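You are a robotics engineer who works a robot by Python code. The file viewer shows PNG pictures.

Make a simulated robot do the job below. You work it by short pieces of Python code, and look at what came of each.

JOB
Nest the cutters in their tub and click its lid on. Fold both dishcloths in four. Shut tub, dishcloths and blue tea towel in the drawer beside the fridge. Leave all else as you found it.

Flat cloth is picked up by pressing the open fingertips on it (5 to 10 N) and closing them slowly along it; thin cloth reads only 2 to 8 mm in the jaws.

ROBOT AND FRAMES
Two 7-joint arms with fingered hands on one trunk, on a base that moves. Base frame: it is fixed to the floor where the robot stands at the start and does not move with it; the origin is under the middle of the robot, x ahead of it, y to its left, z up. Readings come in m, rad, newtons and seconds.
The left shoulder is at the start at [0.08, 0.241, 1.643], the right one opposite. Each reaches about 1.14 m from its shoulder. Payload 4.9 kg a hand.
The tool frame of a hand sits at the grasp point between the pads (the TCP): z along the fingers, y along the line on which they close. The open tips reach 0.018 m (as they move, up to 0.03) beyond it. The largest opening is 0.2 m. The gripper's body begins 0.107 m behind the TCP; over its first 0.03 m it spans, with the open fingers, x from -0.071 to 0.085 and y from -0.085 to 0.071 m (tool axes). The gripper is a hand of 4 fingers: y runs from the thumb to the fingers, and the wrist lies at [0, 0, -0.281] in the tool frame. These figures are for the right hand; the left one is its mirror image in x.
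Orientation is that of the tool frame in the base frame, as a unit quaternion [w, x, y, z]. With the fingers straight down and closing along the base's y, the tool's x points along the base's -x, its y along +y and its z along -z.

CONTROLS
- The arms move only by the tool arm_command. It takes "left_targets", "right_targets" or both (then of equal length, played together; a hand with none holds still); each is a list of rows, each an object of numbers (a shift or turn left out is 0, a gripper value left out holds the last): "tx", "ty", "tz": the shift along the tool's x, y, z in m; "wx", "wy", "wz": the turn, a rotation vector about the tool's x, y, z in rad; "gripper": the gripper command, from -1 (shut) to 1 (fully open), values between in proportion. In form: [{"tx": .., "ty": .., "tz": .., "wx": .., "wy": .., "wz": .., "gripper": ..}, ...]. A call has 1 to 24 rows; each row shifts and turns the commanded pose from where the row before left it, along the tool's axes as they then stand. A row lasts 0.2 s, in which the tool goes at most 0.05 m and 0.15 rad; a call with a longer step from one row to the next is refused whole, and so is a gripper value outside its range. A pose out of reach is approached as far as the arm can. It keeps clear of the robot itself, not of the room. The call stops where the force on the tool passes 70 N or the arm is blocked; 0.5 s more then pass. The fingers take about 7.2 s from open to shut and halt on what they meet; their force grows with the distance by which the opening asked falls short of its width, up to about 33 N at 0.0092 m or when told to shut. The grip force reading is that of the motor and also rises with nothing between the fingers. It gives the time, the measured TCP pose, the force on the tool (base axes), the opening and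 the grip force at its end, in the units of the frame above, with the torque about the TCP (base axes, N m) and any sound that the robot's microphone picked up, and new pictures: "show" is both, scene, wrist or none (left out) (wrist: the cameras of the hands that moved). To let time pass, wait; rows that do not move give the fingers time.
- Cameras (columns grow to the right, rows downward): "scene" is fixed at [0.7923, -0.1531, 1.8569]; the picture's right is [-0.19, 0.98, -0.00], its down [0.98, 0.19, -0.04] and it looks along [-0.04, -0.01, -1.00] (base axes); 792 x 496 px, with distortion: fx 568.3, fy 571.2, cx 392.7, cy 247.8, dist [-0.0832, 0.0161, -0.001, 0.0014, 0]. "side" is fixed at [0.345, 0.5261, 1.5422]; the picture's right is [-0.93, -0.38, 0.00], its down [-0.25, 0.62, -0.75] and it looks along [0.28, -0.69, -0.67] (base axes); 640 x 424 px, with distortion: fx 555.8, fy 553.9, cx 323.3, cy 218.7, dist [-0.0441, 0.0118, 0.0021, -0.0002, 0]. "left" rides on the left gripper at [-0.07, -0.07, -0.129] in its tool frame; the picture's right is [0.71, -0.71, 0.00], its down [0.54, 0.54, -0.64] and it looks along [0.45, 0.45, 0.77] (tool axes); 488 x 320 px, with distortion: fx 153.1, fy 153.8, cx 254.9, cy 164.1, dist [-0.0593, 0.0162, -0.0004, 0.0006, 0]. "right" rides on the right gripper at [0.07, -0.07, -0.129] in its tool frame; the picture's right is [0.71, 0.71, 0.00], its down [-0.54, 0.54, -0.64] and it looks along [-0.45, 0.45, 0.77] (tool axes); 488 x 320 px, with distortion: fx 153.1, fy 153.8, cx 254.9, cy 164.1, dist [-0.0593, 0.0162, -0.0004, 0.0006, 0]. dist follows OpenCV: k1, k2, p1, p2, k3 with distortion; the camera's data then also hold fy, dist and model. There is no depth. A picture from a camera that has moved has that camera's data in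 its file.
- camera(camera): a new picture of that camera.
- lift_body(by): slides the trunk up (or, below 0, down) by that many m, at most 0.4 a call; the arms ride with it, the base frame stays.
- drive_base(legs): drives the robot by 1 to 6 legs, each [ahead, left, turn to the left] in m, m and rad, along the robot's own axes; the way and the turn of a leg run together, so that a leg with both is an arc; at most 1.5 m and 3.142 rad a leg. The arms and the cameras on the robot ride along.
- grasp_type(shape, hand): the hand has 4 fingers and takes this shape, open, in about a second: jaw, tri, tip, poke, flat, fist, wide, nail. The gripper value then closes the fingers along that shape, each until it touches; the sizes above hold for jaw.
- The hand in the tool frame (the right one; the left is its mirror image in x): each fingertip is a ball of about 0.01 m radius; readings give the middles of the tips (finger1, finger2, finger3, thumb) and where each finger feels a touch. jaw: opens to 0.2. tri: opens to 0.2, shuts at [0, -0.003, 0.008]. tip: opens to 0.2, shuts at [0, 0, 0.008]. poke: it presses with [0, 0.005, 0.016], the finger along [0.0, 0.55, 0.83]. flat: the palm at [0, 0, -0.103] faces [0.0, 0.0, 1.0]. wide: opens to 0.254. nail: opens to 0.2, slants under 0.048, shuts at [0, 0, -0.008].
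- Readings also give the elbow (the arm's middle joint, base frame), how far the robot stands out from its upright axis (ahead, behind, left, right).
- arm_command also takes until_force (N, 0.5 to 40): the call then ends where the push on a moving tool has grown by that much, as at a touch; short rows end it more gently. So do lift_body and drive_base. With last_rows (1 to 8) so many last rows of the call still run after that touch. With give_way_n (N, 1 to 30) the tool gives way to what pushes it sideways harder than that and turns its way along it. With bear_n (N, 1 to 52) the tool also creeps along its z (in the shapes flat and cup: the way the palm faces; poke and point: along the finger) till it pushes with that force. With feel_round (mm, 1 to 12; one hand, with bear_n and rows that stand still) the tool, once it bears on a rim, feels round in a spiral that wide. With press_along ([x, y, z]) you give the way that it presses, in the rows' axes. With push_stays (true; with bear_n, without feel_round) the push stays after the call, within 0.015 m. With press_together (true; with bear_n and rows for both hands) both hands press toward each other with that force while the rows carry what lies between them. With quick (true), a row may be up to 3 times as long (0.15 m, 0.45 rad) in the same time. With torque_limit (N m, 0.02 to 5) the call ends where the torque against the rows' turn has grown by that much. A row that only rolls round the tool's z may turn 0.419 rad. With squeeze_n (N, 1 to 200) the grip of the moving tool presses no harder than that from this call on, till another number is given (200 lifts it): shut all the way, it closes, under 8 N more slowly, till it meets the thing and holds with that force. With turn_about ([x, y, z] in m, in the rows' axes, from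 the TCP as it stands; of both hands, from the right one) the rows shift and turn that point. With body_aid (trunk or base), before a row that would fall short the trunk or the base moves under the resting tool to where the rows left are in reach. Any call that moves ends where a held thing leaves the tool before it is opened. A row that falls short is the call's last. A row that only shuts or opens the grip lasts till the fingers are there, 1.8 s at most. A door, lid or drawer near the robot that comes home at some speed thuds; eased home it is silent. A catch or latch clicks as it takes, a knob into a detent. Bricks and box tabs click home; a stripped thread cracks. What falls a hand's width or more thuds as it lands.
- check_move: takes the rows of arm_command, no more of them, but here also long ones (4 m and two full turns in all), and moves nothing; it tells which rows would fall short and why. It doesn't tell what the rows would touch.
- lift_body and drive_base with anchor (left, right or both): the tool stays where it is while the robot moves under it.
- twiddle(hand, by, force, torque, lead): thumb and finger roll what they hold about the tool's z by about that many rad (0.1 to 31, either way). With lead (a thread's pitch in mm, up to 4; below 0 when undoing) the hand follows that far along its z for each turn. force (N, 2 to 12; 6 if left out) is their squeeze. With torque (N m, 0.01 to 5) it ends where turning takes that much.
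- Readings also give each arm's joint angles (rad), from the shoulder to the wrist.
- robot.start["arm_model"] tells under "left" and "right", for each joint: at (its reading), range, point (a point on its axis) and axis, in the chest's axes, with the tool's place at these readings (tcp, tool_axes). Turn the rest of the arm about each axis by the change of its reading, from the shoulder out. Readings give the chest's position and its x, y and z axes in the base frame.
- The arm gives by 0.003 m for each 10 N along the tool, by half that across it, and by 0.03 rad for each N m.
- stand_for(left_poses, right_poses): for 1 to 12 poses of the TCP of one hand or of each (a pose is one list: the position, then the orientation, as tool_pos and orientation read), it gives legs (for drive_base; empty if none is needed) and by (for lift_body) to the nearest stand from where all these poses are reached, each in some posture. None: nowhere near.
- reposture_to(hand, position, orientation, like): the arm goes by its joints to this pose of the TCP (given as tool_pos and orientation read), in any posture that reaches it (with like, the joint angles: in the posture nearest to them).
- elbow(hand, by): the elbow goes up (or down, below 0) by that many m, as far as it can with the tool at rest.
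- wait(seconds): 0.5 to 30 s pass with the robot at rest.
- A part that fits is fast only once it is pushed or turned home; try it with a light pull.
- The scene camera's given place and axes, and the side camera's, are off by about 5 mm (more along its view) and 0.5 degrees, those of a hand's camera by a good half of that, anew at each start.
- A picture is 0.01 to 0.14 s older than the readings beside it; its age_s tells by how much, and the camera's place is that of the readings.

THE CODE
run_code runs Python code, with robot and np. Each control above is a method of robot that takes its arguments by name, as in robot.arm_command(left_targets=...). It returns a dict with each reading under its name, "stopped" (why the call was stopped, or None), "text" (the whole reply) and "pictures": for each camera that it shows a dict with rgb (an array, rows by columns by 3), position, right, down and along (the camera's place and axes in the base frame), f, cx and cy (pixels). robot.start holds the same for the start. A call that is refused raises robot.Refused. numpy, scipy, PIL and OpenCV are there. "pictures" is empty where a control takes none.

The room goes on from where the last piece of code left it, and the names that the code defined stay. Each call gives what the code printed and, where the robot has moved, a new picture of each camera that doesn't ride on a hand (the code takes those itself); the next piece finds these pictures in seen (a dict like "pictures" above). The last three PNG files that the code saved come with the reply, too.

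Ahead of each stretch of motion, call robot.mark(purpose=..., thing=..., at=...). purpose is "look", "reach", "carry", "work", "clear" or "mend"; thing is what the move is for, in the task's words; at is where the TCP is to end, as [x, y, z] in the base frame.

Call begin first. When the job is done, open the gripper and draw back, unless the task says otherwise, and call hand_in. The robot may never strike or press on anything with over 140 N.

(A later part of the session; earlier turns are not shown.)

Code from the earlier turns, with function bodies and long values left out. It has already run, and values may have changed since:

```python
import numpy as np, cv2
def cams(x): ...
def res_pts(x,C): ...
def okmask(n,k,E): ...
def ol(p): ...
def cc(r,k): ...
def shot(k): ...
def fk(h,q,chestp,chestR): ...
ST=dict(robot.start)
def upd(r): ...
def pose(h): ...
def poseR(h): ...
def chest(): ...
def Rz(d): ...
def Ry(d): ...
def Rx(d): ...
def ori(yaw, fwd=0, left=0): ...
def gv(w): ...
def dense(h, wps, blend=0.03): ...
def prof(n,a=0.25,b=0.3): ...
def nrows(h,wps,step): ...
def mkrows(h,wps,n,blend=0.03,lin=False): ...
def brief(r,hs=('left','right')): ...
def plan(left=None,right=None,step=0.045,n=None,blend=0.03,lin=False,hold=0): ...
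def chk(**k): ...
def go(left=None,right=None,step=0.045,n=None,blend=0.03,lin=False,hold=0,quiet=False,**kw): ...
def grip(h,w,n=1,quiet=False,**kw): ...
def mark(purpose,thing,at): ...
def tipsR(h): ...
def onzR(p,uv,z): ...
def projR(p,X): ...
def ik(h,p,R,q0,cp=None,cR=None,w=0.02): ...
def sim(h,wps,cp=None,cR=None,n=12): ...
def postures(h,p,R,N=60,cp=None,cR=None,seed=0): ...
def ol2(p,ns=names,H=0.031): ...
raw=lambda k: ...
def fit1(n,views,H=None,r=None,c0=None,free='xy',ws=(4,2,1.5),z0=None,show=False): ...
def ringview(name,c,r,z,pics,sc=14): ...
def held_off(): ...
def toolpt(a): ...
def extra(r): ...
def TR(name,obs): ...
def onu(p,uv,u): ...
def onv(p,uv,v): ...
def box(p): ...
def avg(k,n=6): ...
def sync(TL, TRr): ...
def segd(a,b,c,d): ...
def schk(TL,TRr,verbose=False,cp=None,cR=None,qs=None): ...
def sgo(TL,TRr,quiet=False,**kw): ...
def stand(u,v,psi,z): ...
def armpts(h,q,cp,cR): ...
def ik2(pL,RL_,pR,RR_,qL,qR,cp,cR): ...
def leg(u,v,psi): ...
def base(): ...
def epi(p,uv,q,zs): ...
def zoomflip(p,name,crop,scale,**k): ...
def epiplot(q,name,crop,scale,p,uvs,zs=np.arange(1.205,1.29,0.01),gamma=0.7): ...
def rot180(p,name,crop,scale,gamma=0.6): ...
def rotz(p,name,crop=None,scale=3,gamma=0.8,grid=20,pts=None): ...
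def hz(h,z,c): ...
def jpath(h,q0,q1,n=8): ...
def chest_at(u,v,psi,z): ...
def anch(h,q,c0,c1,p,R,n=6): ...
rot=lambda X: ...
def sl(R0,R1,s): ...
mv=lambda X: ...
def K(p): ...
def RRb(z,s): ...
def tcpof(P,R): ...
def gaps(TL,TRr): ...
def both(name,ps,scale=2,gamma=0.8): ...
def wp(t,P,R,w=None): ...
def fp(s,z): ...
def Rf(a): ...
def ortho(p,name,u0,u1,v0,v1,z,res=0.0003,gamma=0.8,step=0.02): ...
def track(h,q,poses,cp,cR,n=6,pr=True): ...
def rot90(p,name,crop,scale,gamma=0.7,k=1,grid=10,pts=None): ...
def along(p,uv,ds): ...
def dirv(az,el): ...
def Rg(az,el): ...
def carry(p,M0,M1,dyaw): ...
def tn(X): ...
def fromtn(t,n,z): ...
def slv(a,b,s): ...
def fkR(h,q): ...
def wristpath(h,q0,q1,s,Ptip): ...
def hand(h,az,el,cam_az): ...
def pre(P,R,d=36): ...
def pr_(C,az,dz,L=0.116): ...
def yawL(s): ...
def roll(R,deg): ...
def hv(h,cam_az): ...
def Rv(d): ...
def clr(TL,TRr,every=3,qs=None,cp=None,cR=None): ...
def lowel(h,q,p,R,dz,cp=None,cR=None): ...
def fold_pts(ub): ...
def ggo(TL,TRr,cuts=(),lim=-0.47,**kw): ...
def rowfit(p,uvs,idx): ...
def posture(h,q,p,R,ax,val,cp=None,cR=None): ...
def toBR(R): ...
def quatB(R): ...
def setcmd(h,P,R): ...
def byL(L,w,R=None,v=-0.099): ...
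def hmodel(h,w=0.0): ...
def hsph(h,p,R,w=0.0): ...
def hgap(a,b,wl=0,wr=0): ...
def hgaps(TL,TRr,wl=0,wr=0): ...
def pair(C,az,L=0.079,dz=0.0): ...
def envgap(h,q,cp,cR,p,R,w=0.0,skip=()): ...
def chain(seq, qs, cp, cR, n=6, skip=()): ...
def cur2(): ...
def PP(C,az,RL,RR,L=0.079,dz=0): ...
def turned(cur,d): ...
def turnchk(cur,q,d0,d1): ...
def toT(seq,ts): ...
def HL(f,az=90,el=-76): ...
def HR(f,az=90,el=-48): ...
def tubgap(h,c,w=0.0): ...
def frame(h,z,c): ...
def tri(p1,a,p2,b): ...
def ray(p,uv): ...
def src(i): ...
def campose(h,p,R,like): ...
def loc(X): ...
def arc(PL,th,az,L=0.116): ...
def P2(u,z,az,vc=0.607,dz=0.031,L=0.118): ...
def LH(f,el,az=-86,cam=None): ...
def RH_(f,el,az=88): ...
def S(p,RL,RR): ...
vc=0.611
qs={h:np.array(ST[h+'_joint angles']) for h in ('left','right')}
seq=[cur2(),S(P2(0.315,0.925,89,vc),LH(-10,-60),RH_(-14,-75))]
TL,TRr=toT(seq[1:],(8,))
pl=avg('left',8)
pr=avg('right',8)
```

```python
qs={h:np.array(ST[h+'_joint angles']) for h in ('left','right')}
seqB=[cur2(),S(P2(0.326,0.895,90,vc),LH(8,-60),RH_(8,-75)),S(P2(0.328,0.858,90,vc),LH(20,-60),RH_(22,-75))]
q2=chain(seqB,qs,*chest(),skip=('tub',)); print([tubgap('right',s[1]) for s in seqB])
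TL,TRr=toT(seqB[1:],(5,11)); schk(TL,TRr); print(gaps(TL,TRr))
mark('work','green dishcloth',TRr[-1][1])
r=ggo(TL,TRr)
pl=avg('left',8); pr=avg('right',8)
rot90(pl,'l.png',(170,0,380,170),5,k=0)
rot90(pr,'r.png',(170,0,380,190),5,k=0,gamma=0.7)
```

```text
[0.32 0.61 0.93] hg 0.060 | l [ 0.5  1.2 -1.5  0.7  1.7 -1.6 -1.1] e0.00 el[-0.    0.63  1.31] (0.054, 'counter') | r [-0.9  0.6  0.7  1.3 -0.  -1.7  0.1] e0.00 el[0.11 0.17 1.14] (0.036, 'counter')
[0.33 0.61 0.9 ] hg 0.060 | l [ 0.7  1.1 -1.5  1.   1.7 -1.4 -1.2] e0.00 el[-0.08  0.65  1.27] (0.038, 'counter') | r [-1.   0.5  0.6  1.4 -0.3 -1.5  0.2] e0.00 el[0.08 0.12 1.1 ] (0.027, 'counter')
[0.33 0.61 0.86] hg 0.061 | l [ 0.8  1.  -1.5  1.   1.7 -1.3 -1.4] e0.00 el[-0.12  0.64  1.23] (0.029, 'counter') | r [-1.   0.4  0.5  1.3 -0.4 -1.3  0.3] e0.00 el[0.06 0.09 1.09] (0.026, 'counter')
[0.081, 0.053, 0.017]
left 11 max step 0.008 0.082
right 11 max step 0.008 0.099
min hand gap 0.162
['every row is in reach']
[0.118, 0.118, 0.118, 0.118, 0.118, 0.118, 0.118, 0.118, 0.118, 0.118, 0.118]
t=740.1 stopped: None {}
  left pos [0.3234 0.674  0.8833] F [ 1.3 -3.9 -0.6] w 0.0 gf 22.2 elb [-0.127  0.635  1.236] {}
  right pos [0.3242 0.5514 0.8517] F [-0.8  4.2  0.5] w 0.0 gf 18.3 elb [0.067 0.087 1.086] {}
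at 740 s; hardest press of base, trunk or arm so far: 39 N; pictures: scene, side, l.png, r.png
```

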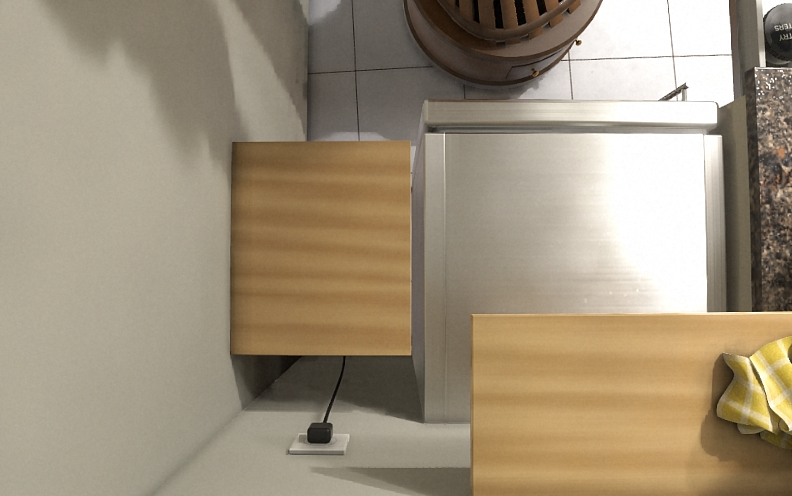

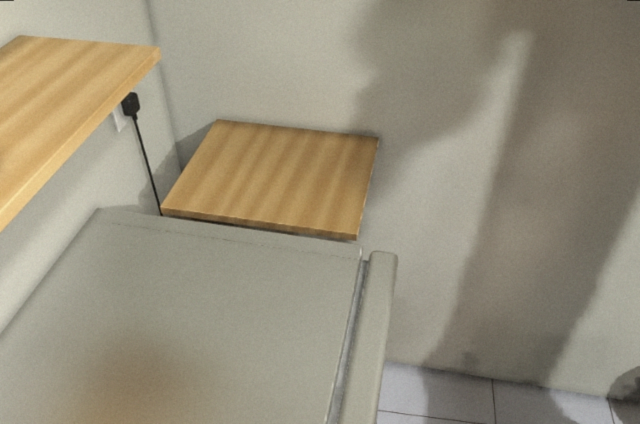

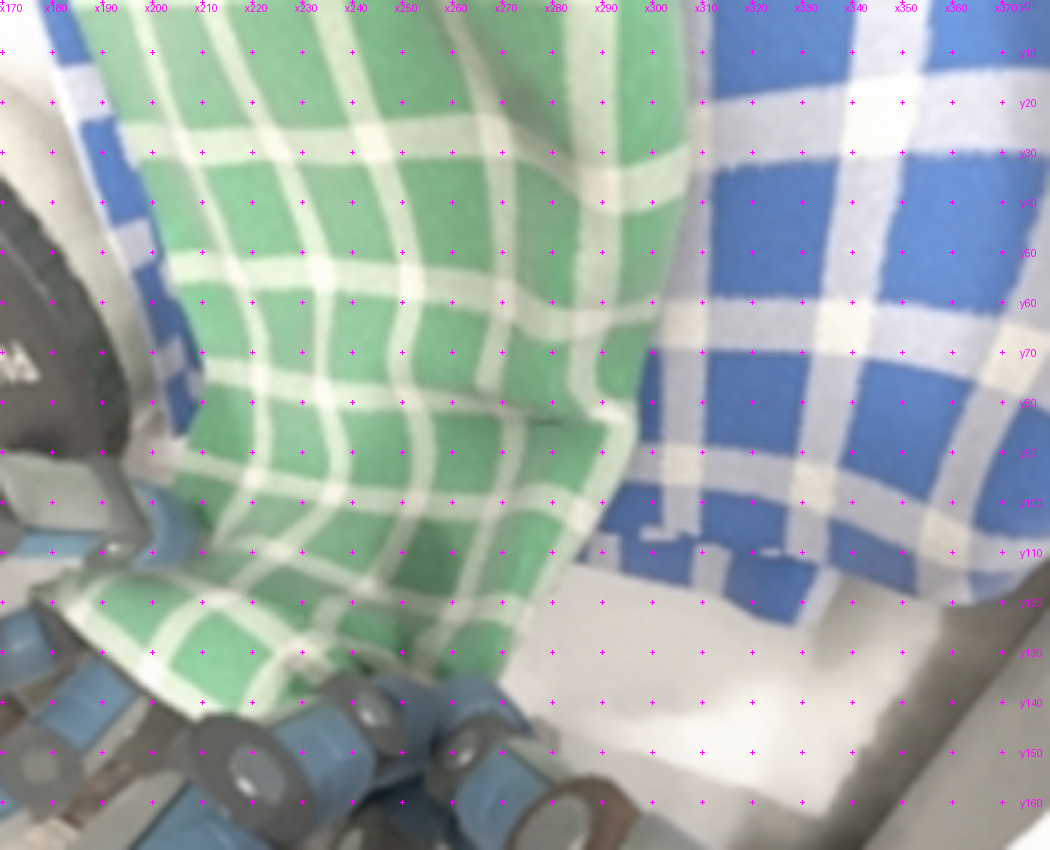

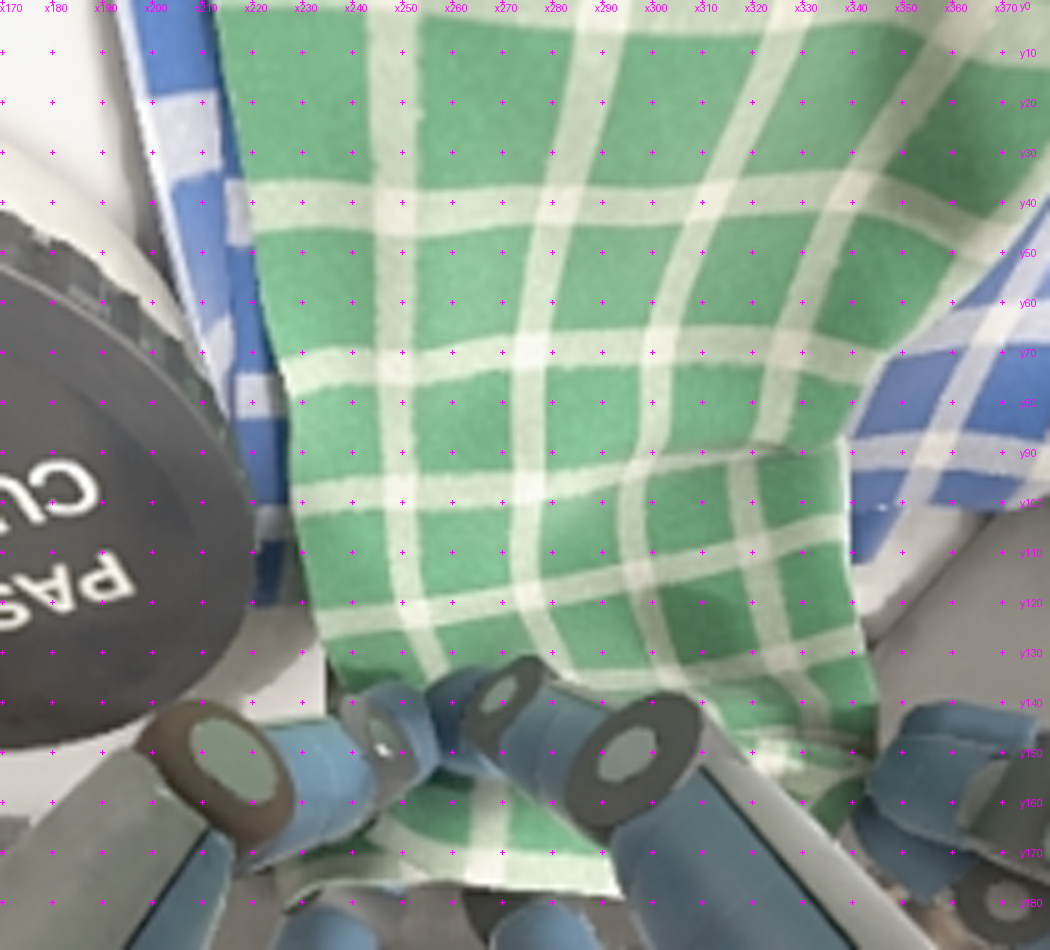

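```python
for n,a,b in (('k9c7',(207,28),(248,41)),('k8c7',(224,28),(281,40)),('k7c7',(244,27),(310,39)),('k6c7',(268,27),(340,38)),
 ('k9c6',(217,53),(249,73)),('k8c6',(233.5,54),(275,70)),('k7c6',(251,56),(301,68)),('k6c6',(270,60),(327,69)),
 ('k9c5',(222,75),(250,98)),('k8c5',(235,77),(275,97)),('k7c5',(251,79),(298,92)),('k6c5',(270,81),(320,90)),
 ('k9c4',(221,95),(252,122)),('k8c4',(236,97),(275,119)),('k7c4',(253,100),(297,114)),('k6c4',(269,100),(320,109))):
    print(n,tri(pl,a,pr,b))
```

```text
k9c7 (array([0.2517, 0.556 , 0.7788]), 0.0021)
k8c7 (array([0.2496, 0.5853, 0.7817]), 0.0023)
k7c7 (array([0.2477, 0.6133, 0.7824]), 0.0018)
k6c7 (array([0.2454, 0.6432, 0.7849]), 0.0023)
k9c6 (array([0.2807, 0.5595, 0.7775]), 0.0011)
k8c6 (array([0.2789, 0.5878, 0.7774]), 0.0018)
k7c6 (array([0.2765, 0.6164, 0.7801]), 0.0029)
k6c6 (array([0.2746, 0.6451, 0.7861]), 0.0032)
k9c5 (array([0.3085, 0.5618, 0.7821]), 0.0017)
k8c5 (array([0.3043, 0.5903, 0.7878]), 0.0006)
k7c5 (array([0.3001, 0.6181, 0.789 ]), 0.0033)
k6c5 (array([0.2974, 0.6464, 0.7904]), 0.0024)
k9c4 (array([0.3321, 0.5627, 0.7978]), 0.0018)
k8c4 (array([0.329 , 0.5926, 0.7986]), 0.0001)
k7c4 (array([0.3256, 0.6227, 0.7983]), 0.002)
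k6c4 (array([0.3157, 0.6502, 0.8026]), 0.0015)
at 740 s; hardest press of base, trunk or arm so far: 39 N; pictures: none, as the robot has not moved
```

```python
qs={h:np.array(ST[h+'_joint angles']) for h in ('left','right')}
seqB=[cur2(),(((0.29,0.668,0.868),LH(18,-62,cam=152)),((0.30,0.553,0.842),RH_(27,-74))),
      (((0.247,0.668,0.844),LH(13,-65,cam=127)),((0.264,0.553,0.828),RH_(32,-74))),
      (((0.211,0.667,0.816),LH(10,-68,cam=110)),((0.232,0.553,0.812),RH_(35,-74)))]
seqB=[tuple((np.array(P,float),R) for P,R in s) for s in seqB]
q2=chain(seqB,qs,*chest(),skip=('tub',)); print([tubgap('right',s[1]) for s in seqB])
TL,TRr=toT(seqB[1:],(6,12,18)); schk(TL,TRr); print(gaps(TL,TRr))
print(envgap('right',q2['right'],*chest(),tcpof(*seqB[-1][1]),seqB[-1][1][1],0.036,skip=('tub',)),tubgap('right',seqB[-1][1],0.036))
```

```text
[0.33 0.61 0.86] hg 0.062 | l [ 0.8  1.  -1.5  1.   1.7 -1.2 -1.4] e0.00 el[-0.12  0.64  1.23] (0.03, 'counter') | r [-1.   0.4  0.5  1.3 -0.4 -1.3  0.3] e0.00 el[0.07 0.09 1.09] (0.031, 'counter')
[0.3  0.61 0.86] hg 0.056 | l [ 0.9  1.  -1.6  1.1  1.6 -1.2 -1.8] e0.00 el[-0.16  0.64  1.23] (0.034, 'counter') | r [-1.1  0.4  0.5  1.4 -0.5 -1.3  0.4] e0.00 el[0.05 0.07 1.08] (0.037, 'counter')
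[0.26 0.61 0.84] hg 0.053 | l [ 1.   1.  -1.6  1.2  1.5 -1.2 -2.2] e0.00 el[-0.19  0.64  1.23] (0.025, 'dside2') | r [-1.2  0.3  0.4  1.3 -0.6 -1.3  0.6] e0.00 el[0.04 0.06 1.07] (0.04, 'dfront')
[0.22 0.61 0.81] hg 0.052 | l [ 1.   1.  -1.7  1.3  1.5 -1.2 -2.4] e0.00 el[-0.21  0.64  1.22] (0.022, 'dside2') | r [-1.2  0.3  0.4  1.3 -0.7 -1.3  0.7] e0.00 el[0.03 0.06 1.07] (0.004, 'dfront')
[0.017, 0.013, 0.012, 0.014]
left 18 max step 0.01 0.108
right 18 max step 0.008 0.02
min hand gap 0.154
['every row is in reach']
[0.119, 0.119, 0.119, 0.119, 0.119, 0.118, 0.118, 0.118, 0.118, 0.118, 0.117, 0.117, 0.117, 0.117, 0.116, 0.116, 0.116, 0.116]
((0.004, 'dfront'), array([0.0308, 0.0607, 1.072 ])) 0.005
at 740 s; hardest press of base, trunk or arm so far: 39 N; pictures: scene, side
```

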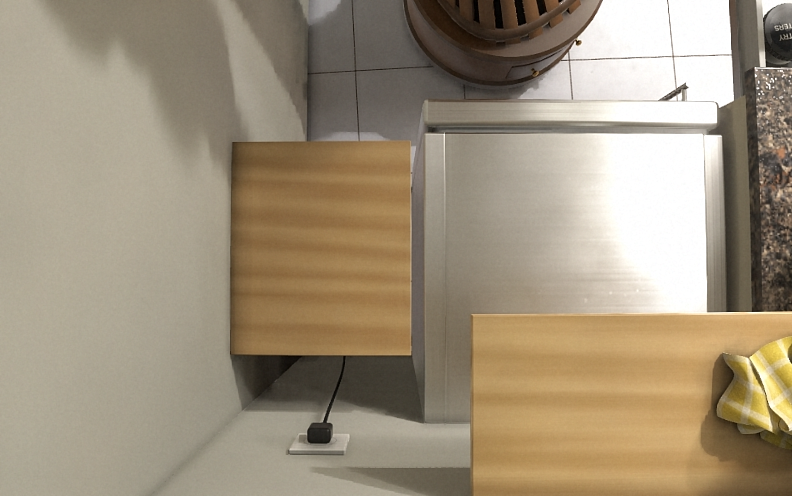

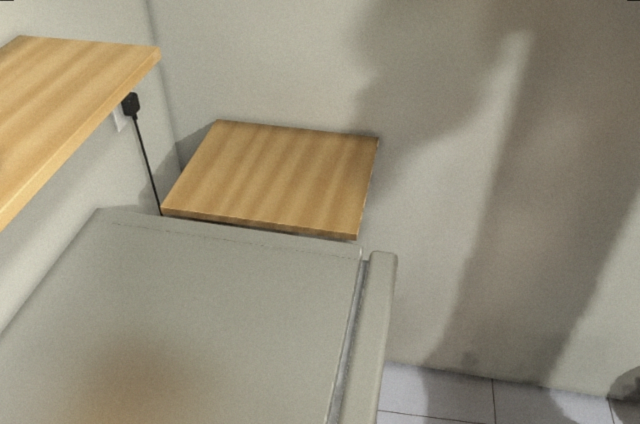

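```python
seqB[1]=(seqB[1][0],(seqB[1][1][0],RH_(25,-74)))
seqB[2]=(seqB[2][0],(seqB[2][1][0],RH_(28,-74)))
seqB[3]=(seqB[3][0],(np.array([0.232,0.554,0.814]),RH_(29,-75)))
q2=chain(seqB,qs,*chest(),skip=('tub',)); print(tubgap('right',seqB[-1][1],0.036))
TL,TRr=toT(seqB[1:],(6,12,18))
mark('work','green dishcloth',TRr[-1][1])
r=ggo(TL,TRr)
pl=avg('left',8); pr=avg('right',8)
rot90(pl,'l.png',(160,60,380,230),5,k=0,gamma=0.55)
rot90(pr,'r.png',(170,20,380,200),5,k=0,gamma=0.6)
```

```text
[0.33 0.61 0.86] hg 0.062 | l [ 0.8  1.  -1.5  1.   1.7 -1.2 -1.4] e0.00 el[-0.12  0.64  1.23] (0.03, 'counter') | r [-1.   0.4  0.5  1.3 -0.4 -1.3  0.3] e0.00 el[0.07 0.09 1.09] (0.031, 'counter')
[0.3  0.61 0.86] hg 0.056 | l [ 0.9  1.  -1.6  1.1  1.6 -1.2 -1.8] e0.00 el[-0.16  0.64  1.23] (0.034, 'counter') | r [-1.1  0.4  0.5  1.4 -0.5 -1.3  0.4] e0.00 el[0.05 0.08 1.08] (0.036, 'counter')
[0.26 0.61 0.84] hg 0.055 | l [ 1.   1.  -1.6  1.2  1.5 -1.2 -2.2] e0.00 el[-0.19  0.64  1.23] (0.025, 'dside2') | r [-1.2  0.3  0.4  1.4 -0.6 -1.3  0.5] e0.00 el[0.04 0.07 1.07] (0.048, 'dfront')
[0.22 0.61 0.82] hg 0.046 | l [ 1.   1.  -1.7  1.3  1.5 -1.2 -2.4] e0.00 el[-0.21  0.64  1.22] (0.022, 'dside2') | r [-1.2  0.4  0.4  1.3 -0.6 -1.3  0.6] e0.00 el[0.03 0.07 1.08] (0.011, 'dfront')
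0.006
t=744.2 stopped: None {}
  left pos [0.2094 0.6699 0.8262] F [ 2.1 -3.5  0.7] w 0.0 gf 21.9 elb [-0.213  0.633  1.219] {}
  right pos [0.2272 0.5511 0.8226] F [-1.7  3.  -1.1] w 0.0 gf 17.7 elb [0.037 0.063 1.074] {}
at 744 s; hardest press of base, trunk or arm so far: 39 N; pictures: scene, side, l.png, r.png
```

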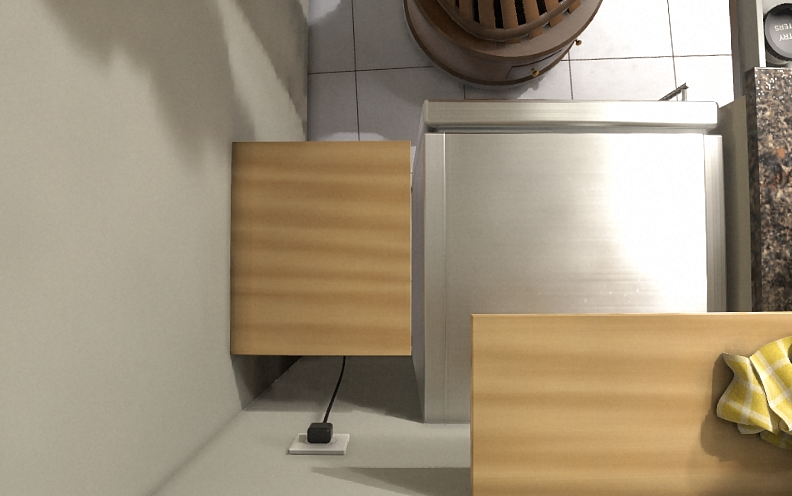

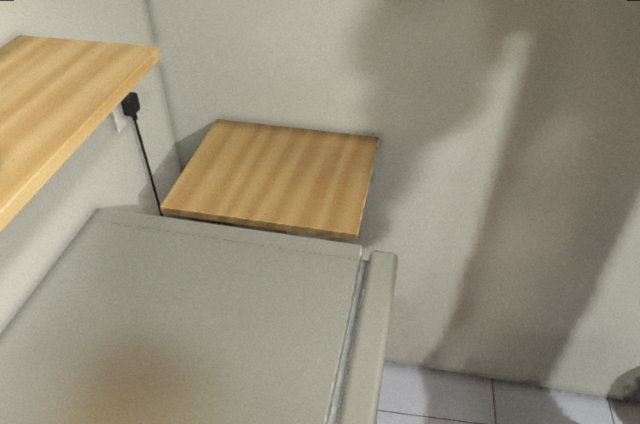

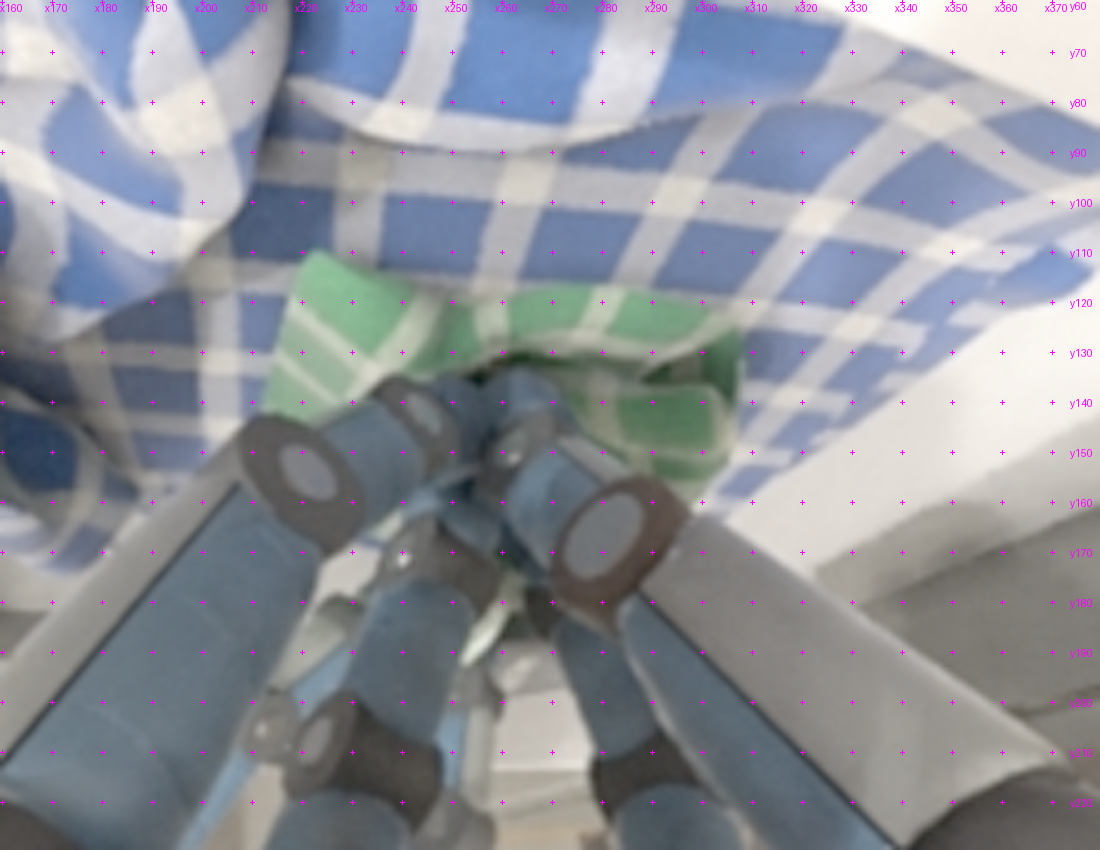

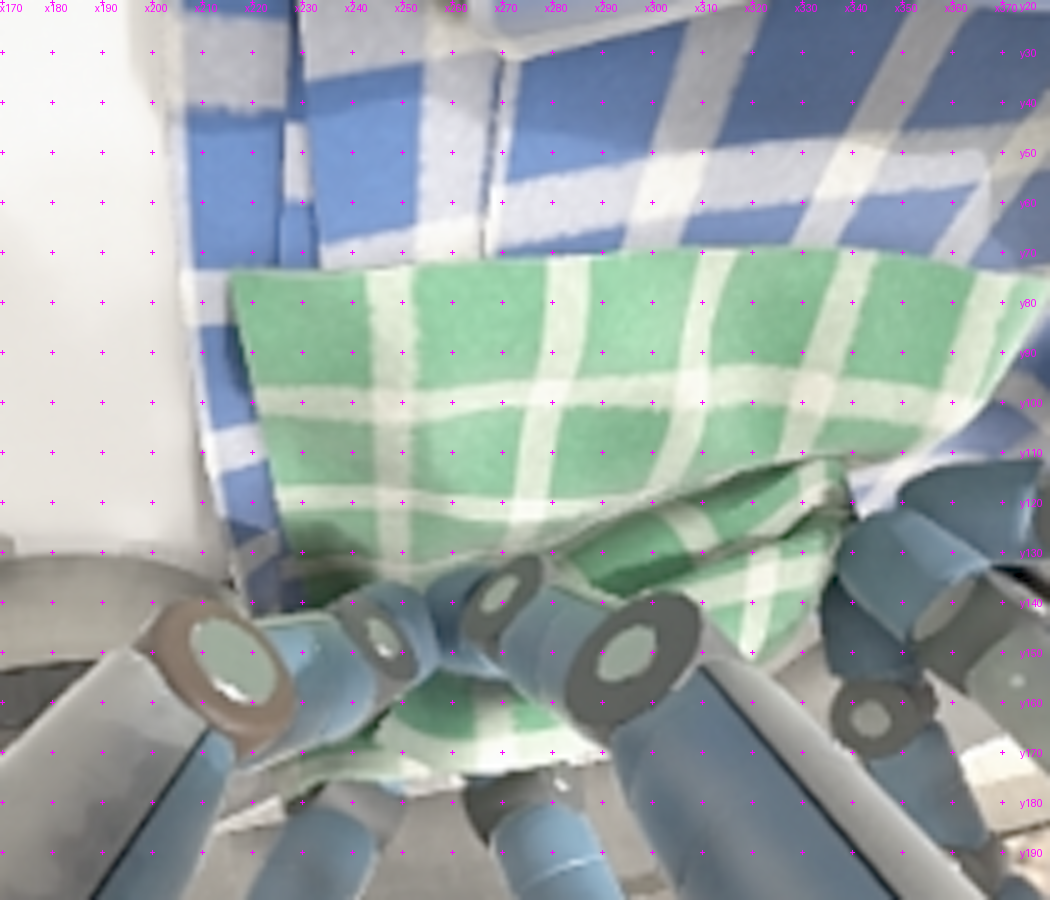

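```python
for uv,z in (((307,128),0.785),((305,150),0.795),((300,120),0.778),((222,110),0.785)): print(uv,np.round(onzR(pl,uv,z),3))
for n,uv in (('k7c0',(320,151)),('k7c1',(322,137)),('k6c1',(331,130)),('fold',(335,113)),('k9c0',(268,171)),('A',(213,186))):
    print(n,[(np.round(np.ravel(X),3).tolist(),np.round(np.ravel(projR(pl,np.ravel(X)))).tolist()) for X in along(pr,uv,(0.14,0.16,0.18,0.2))])
print(np.round(onzR(pr,(215,74),0.777),3),tipsR('left'),tipsR('right'))
rot90(pr,'r.png',(270,95,370,175),10,k=0,gamma=0.6)
```

```text
(307, 128) [0.274 0.683 0.785]
(305, 150) [0.293 0.651 0.795]
(300, 120) [0.263 0.687 0.778]
(222, 110) [0.17  0.684 0.785]
k7c0 [([0.19, 0.6, 0.842], [226.0, 189.0]), ([0.206, 0.611, 0.836], [239.0, 183.0]), ([0.221, 0.623, 0.83], [252.0, 177.0]), ([0.236, 0.634, 0.825], [266.0, 170.0])]
k7c1 [([0.184, 0.602, 0.832], [221.0, 181.0]), ([0.199, 0.614, 0.825], [234.0, 174.0]), ([0.213, 0.626, 0.818], [247.0, 167.0]), ([0.227, 0.638, 0.811], [260.0, 159.0])]
k6c1 [([0.178, 0.608, 0.83], [218.0, 178.0]), ([0.192, 0.62, 0.823], [230.0, 170.0]), ([0.205, 0.633, 0.815], [242.0, 162.0]), ([0.219, 0.646, 0.808], [255.0, 153.0])]
fold [([0.169, 0.61, 0.82], [211.0, 170.0]), ([0.182, 0.623, 0.811], [223.0, 161.0]), ([0.194, 0.636, 0.803], [234.0, 151.0]), ([0.206, 0.649, 0.794], [246.0, 141.0])]
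k9c0 [([0.212, 0.557, 0.844], [234.0, 198.0]), ([0.231, 0.563, 0.839], [246.0, 194.0]), ([0.249, 0.568, 0.833], [258.0, 191.0]), ([0.268, 0.574, 0.828], [269.0, 187.0])]
A [([0.218, 0.507, 0.847], [232.0, 205.0]), ([0.237, 0.505, 0.842], [241.0, 203.0]), ([0.256, 0.503, 0.837], [250.0, 201.0]), ([0.276, 0.502, 0.832], [258.0, 199.0])]
[0.165 0.524 0.777] [[0.2037 0.6691 0.8142]
 [0.2097 0.6591 0.8178]
 [0.2227 0.6608 0.8221]
 [0.2163 0.6733 0.8114]] [[0.2235 0.5614 0.8104]
 [0.2404 0.5624 0.8209]
 [0.2432 0.5495 0.8186]
 [0.2275 0.5482 0.811 ]]
at 744 s; hardest press of base, trunk or arm so far: 39 N; pictures: r.png
```

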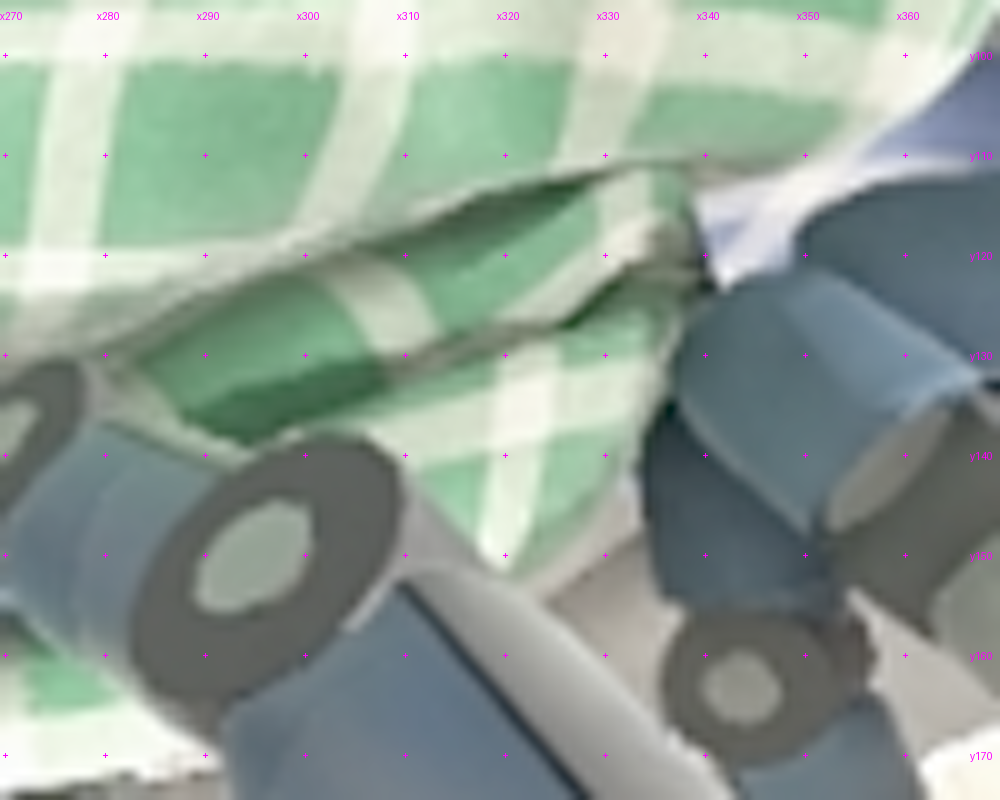

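```python
pl=avg('left',14)
pts=[np.ravel(projR(pl,np.array(X))) for X in ((0.303,0.67,0.787),(0.303,0.62,0.79),(0.275,0.68,0.778),(0.246,0.68,0.778),(0.303,0.56,0.79))]
print(np.round(pts))
rot90(pl,'l.png',(235,105,325,200),11,k=0,gamma=0.45,pts=pts)
for uv in ((243,123),(257,122),(280,121),(303,123),(283,140),(302,140),(296,151),(286,150)):
    print(uv,[np.round(onzR(pl,uv,z),3).tolist() for z in (0.78,0.795,0.81)])
```

```text
[[318. 139.]
 [298. 157.]
 [305. 125.]
 [285. 121.]
 [280. 171.]]
(243, 123) [[0.198, 0.665, 0.78], [0.193, 0.682, 0.795], [0.187, 0.699, 0.81]]
(257, 122) [[0.213, 0.671, 0.78], [0.206, 0.687, 0.795], [0.199, 0.704, 0.81]]
(280, 121) [[0.239, 0.68, 0.78], [0.229, 0.695, 0.795], [0.218, 0.711, 0.81]]
(303, 123) [[0.268, 0.685, 0.78], [0.254, 0.7, 0.795], [0.24, 0.714, 0.81]]
(283, 140) [[0.263, 0.645, 0.78], [0.249, 0.665, 0.795], [0.236, 0.684, 0.81]]
(302, 140) [[0.29, 0.653, 0.78], [0.273, 0.671, 0.795], [0.256, 0.69, 0.81]]
(296, 151) [[0.3, 0.622, 0.78], [0.282, 0.645, 0.795], [0.264, 0.667, 0.81]]
(286, 150) [[0.282, 0.621, 0.78], [0.266, 0.644, 0.795], [0.25, 0.666, 0.81]]
at 744 s; hardest press of base, trunk or arm so far: 39 N; pictures: l.png
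```

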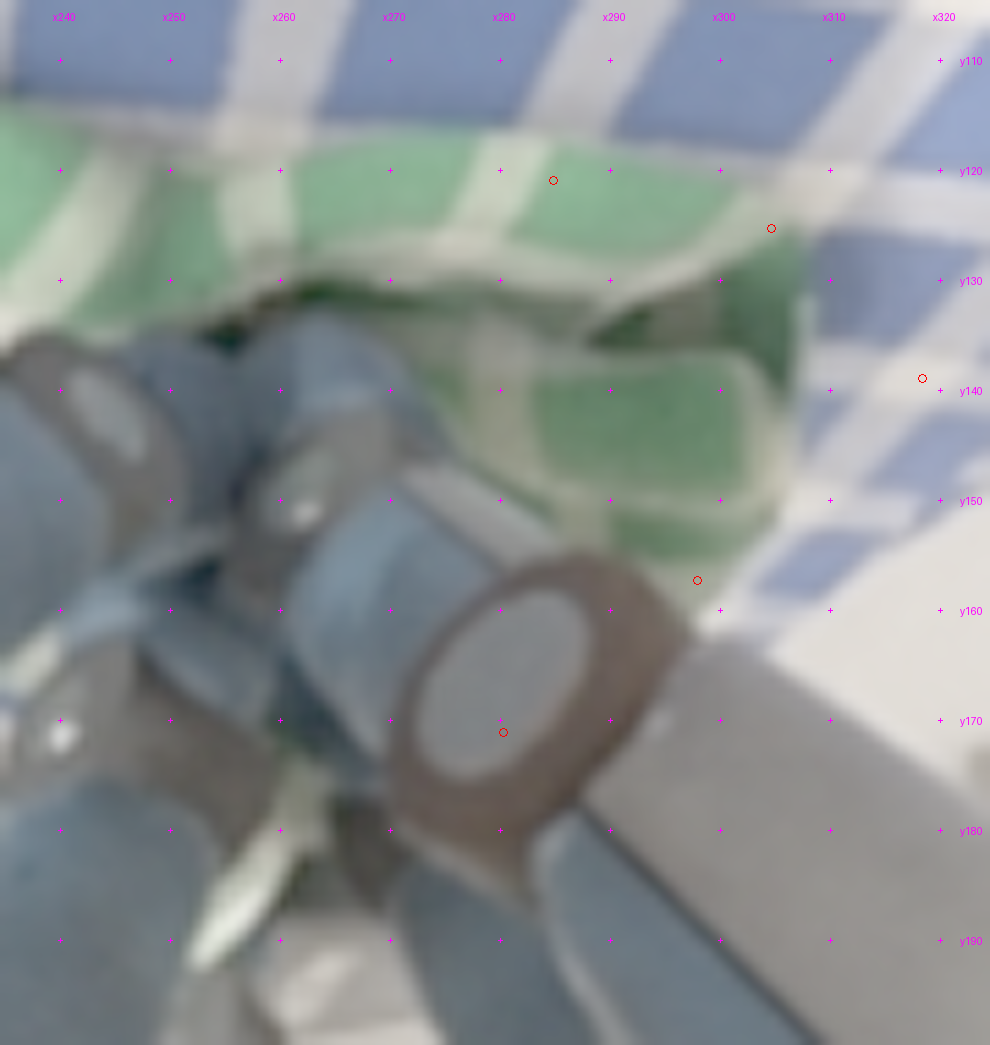

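```python
qs={h:np.array(ST[h+'_joint angles']) for h in ('left','right')}
seq=[cur2(),((np.array([0.187,0.666,0.816]),LH(22,-68,cam=110)),(np.array([0.226,0.556,0.815]),RH_(27,-75)))]
q2=chain(seq,qs,*chest(),skip=('tub',)); print(tubgap('right',seq[-1][1],0.036))
TL,TRr=toT(seq[1:],(5,)); print(gaps(TL,TRr))
mark('work','green dishcloth',TL[-1][1])
r=ggo(TL,TRr)
pl=avg('left',8); pr=avg('right',8)
rot90(pl,'l.png',(190,80,350,220),6,k=0,gamma=0.5)
rot90(pr,'r.png',(190,50,380,200),5.5,k=0,gamma=0.6)
```

```text
[0.22 0.61 0.81] hg 0.046 | l [ 1.   1.  -1.7  1.3  1.5 -1.2 -2.4] e0.00 el[-0.21  0.64  1.22] (0.023, 'dside2') | r [-1.2  0.4  0.4  1.3 -0.6 -1.3  0.6] e0.00 el[0.03 0.07 1.07] (0.011, 'dfront')
[0.21 0.61 0.82] hg 0.043 | l [ 1.3  0.9 -1.7  1.4  1.5 -1.1 -2.6] e0.00 el[-0.28  0.61  1.19] (0.02, 'dside2') | r [-1.2  0.4  0.4  1.3 -0.6 -1.3  0.6] e0.00 el[0.03 0.07 1.08] (0.01, 'dfront')
0.008
[0.114, 0.114, 0.115, 0.116, 0.117]
t=745.5 stopped: None {}
  left pos [0.1832 0.6705 0.8253] F [ 1.4 -3.4 -0.2] w 0.0 gf 21.5 elb [-0.281  0.607  1.195] {}
  right pos [0.2204 0.5527 0.8238] F [-1.2  3.5 -1. ] w 0.0 gf 18.1 elb [0.036 0.067 1.077] {}
at 746 s; hardest press of base, trunk or arm so far: 39 N; pictures: scene, side, l.png, r.png
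```

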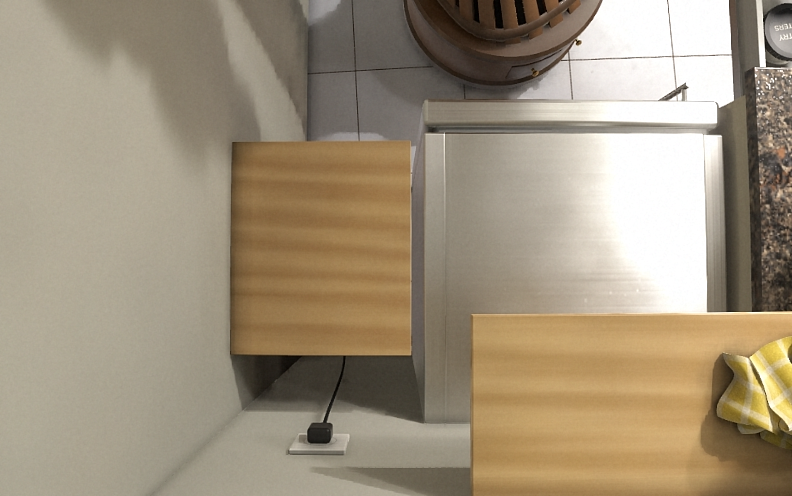

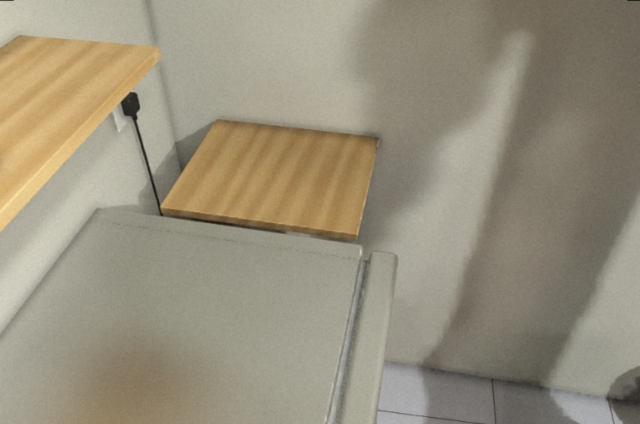

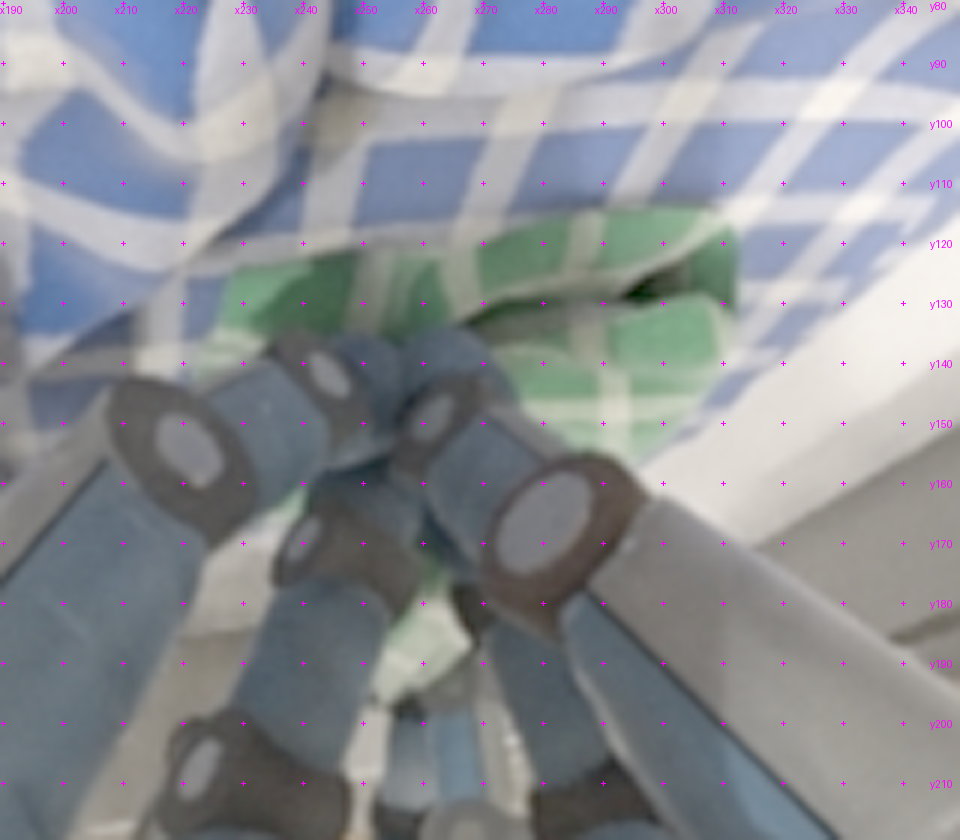

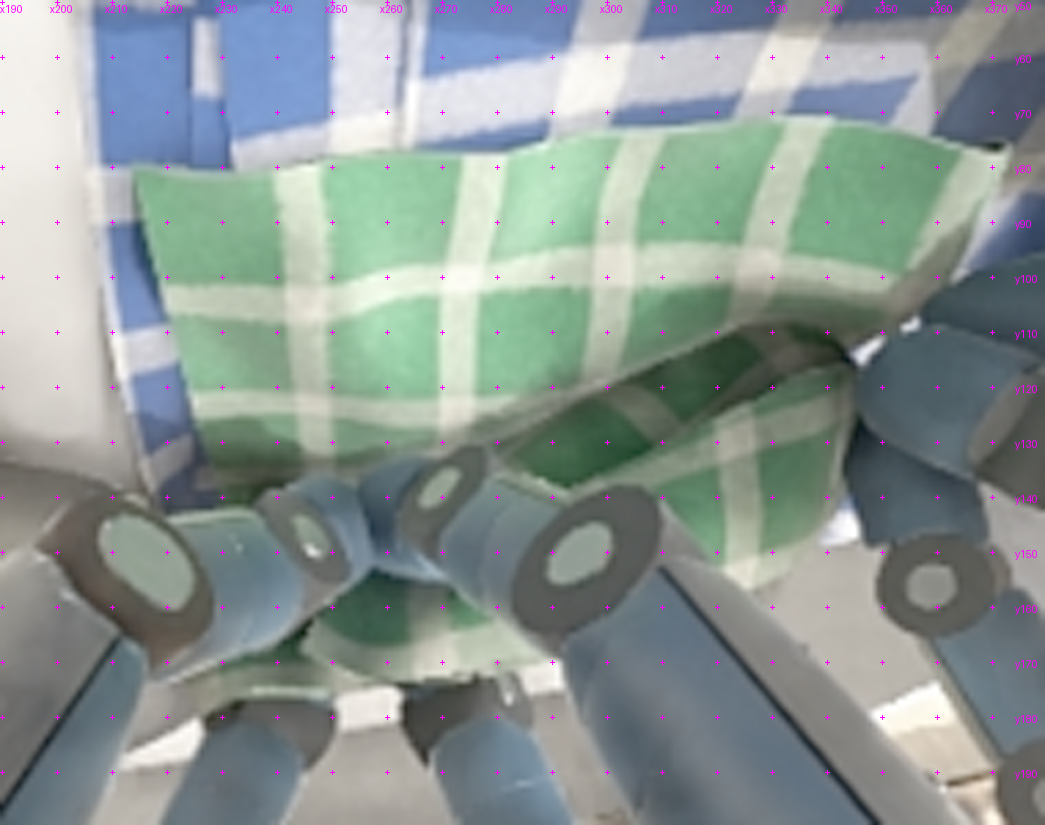

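```python
print([np.round(onzR(pl,uv,z),3) for uv,z in (((312,123),0.785),((309,134),0.80),((300,146),0.80))])
mark('clear','green dishcloth',(0.19,0.61,0.9))
r=upd(robot.arm_command(left_targets=[dict(gripper=gv(0.04))],right_targets=[dict(gripper=gv(0.04))],squeeze_n=22)); brief(r)
pl=avg('left',8); pr=avg('right',8)
rot90(pl,'l.png',(180,80,350,220),6,k=0,gamma=0.5)
rot90(pr,'r.png',(190,50,380,200),5.5,k=0,gamma=0.6)
print(tipsR('left'),tipsR('right'))
```

```text
[array([0.274, 0.679, 0.785]), array([0.264, 0.675, 0.8  ]), array([0.272, 0.645, 0.8  ])]
t=748.1 stopped: None {}
  left pos [0.1847 0.6696 0.8259] F [ 1.9  0.1 -0.8] w 0.0412 gf 0.0 elb [-0.28   0.607  1.195] {}
  right pos [0.221  0.5522 0.8236] F [ 0.1 -0.  -0.2] w 0.0409 gf 0.0 elb [0.036 0.067 1.077] {}
[[0.164  0.6784 0.8038]
 [0.1723 0.6406 0.8248]
 [0.2111 0.6557 0.8342]
 [0.2027 0.6922 0.8148]] [[0.2038 0.5752 0.8116]
 [0.2403 0.5743 0.8312]
 [0.2457 0.5333 0.8223]
 [0.2085 0.5332 0.8016]]
at 748 s; hardest press of base, trunk or arm so far: 39 N; pictures: scene, side, l.png, r.png
```

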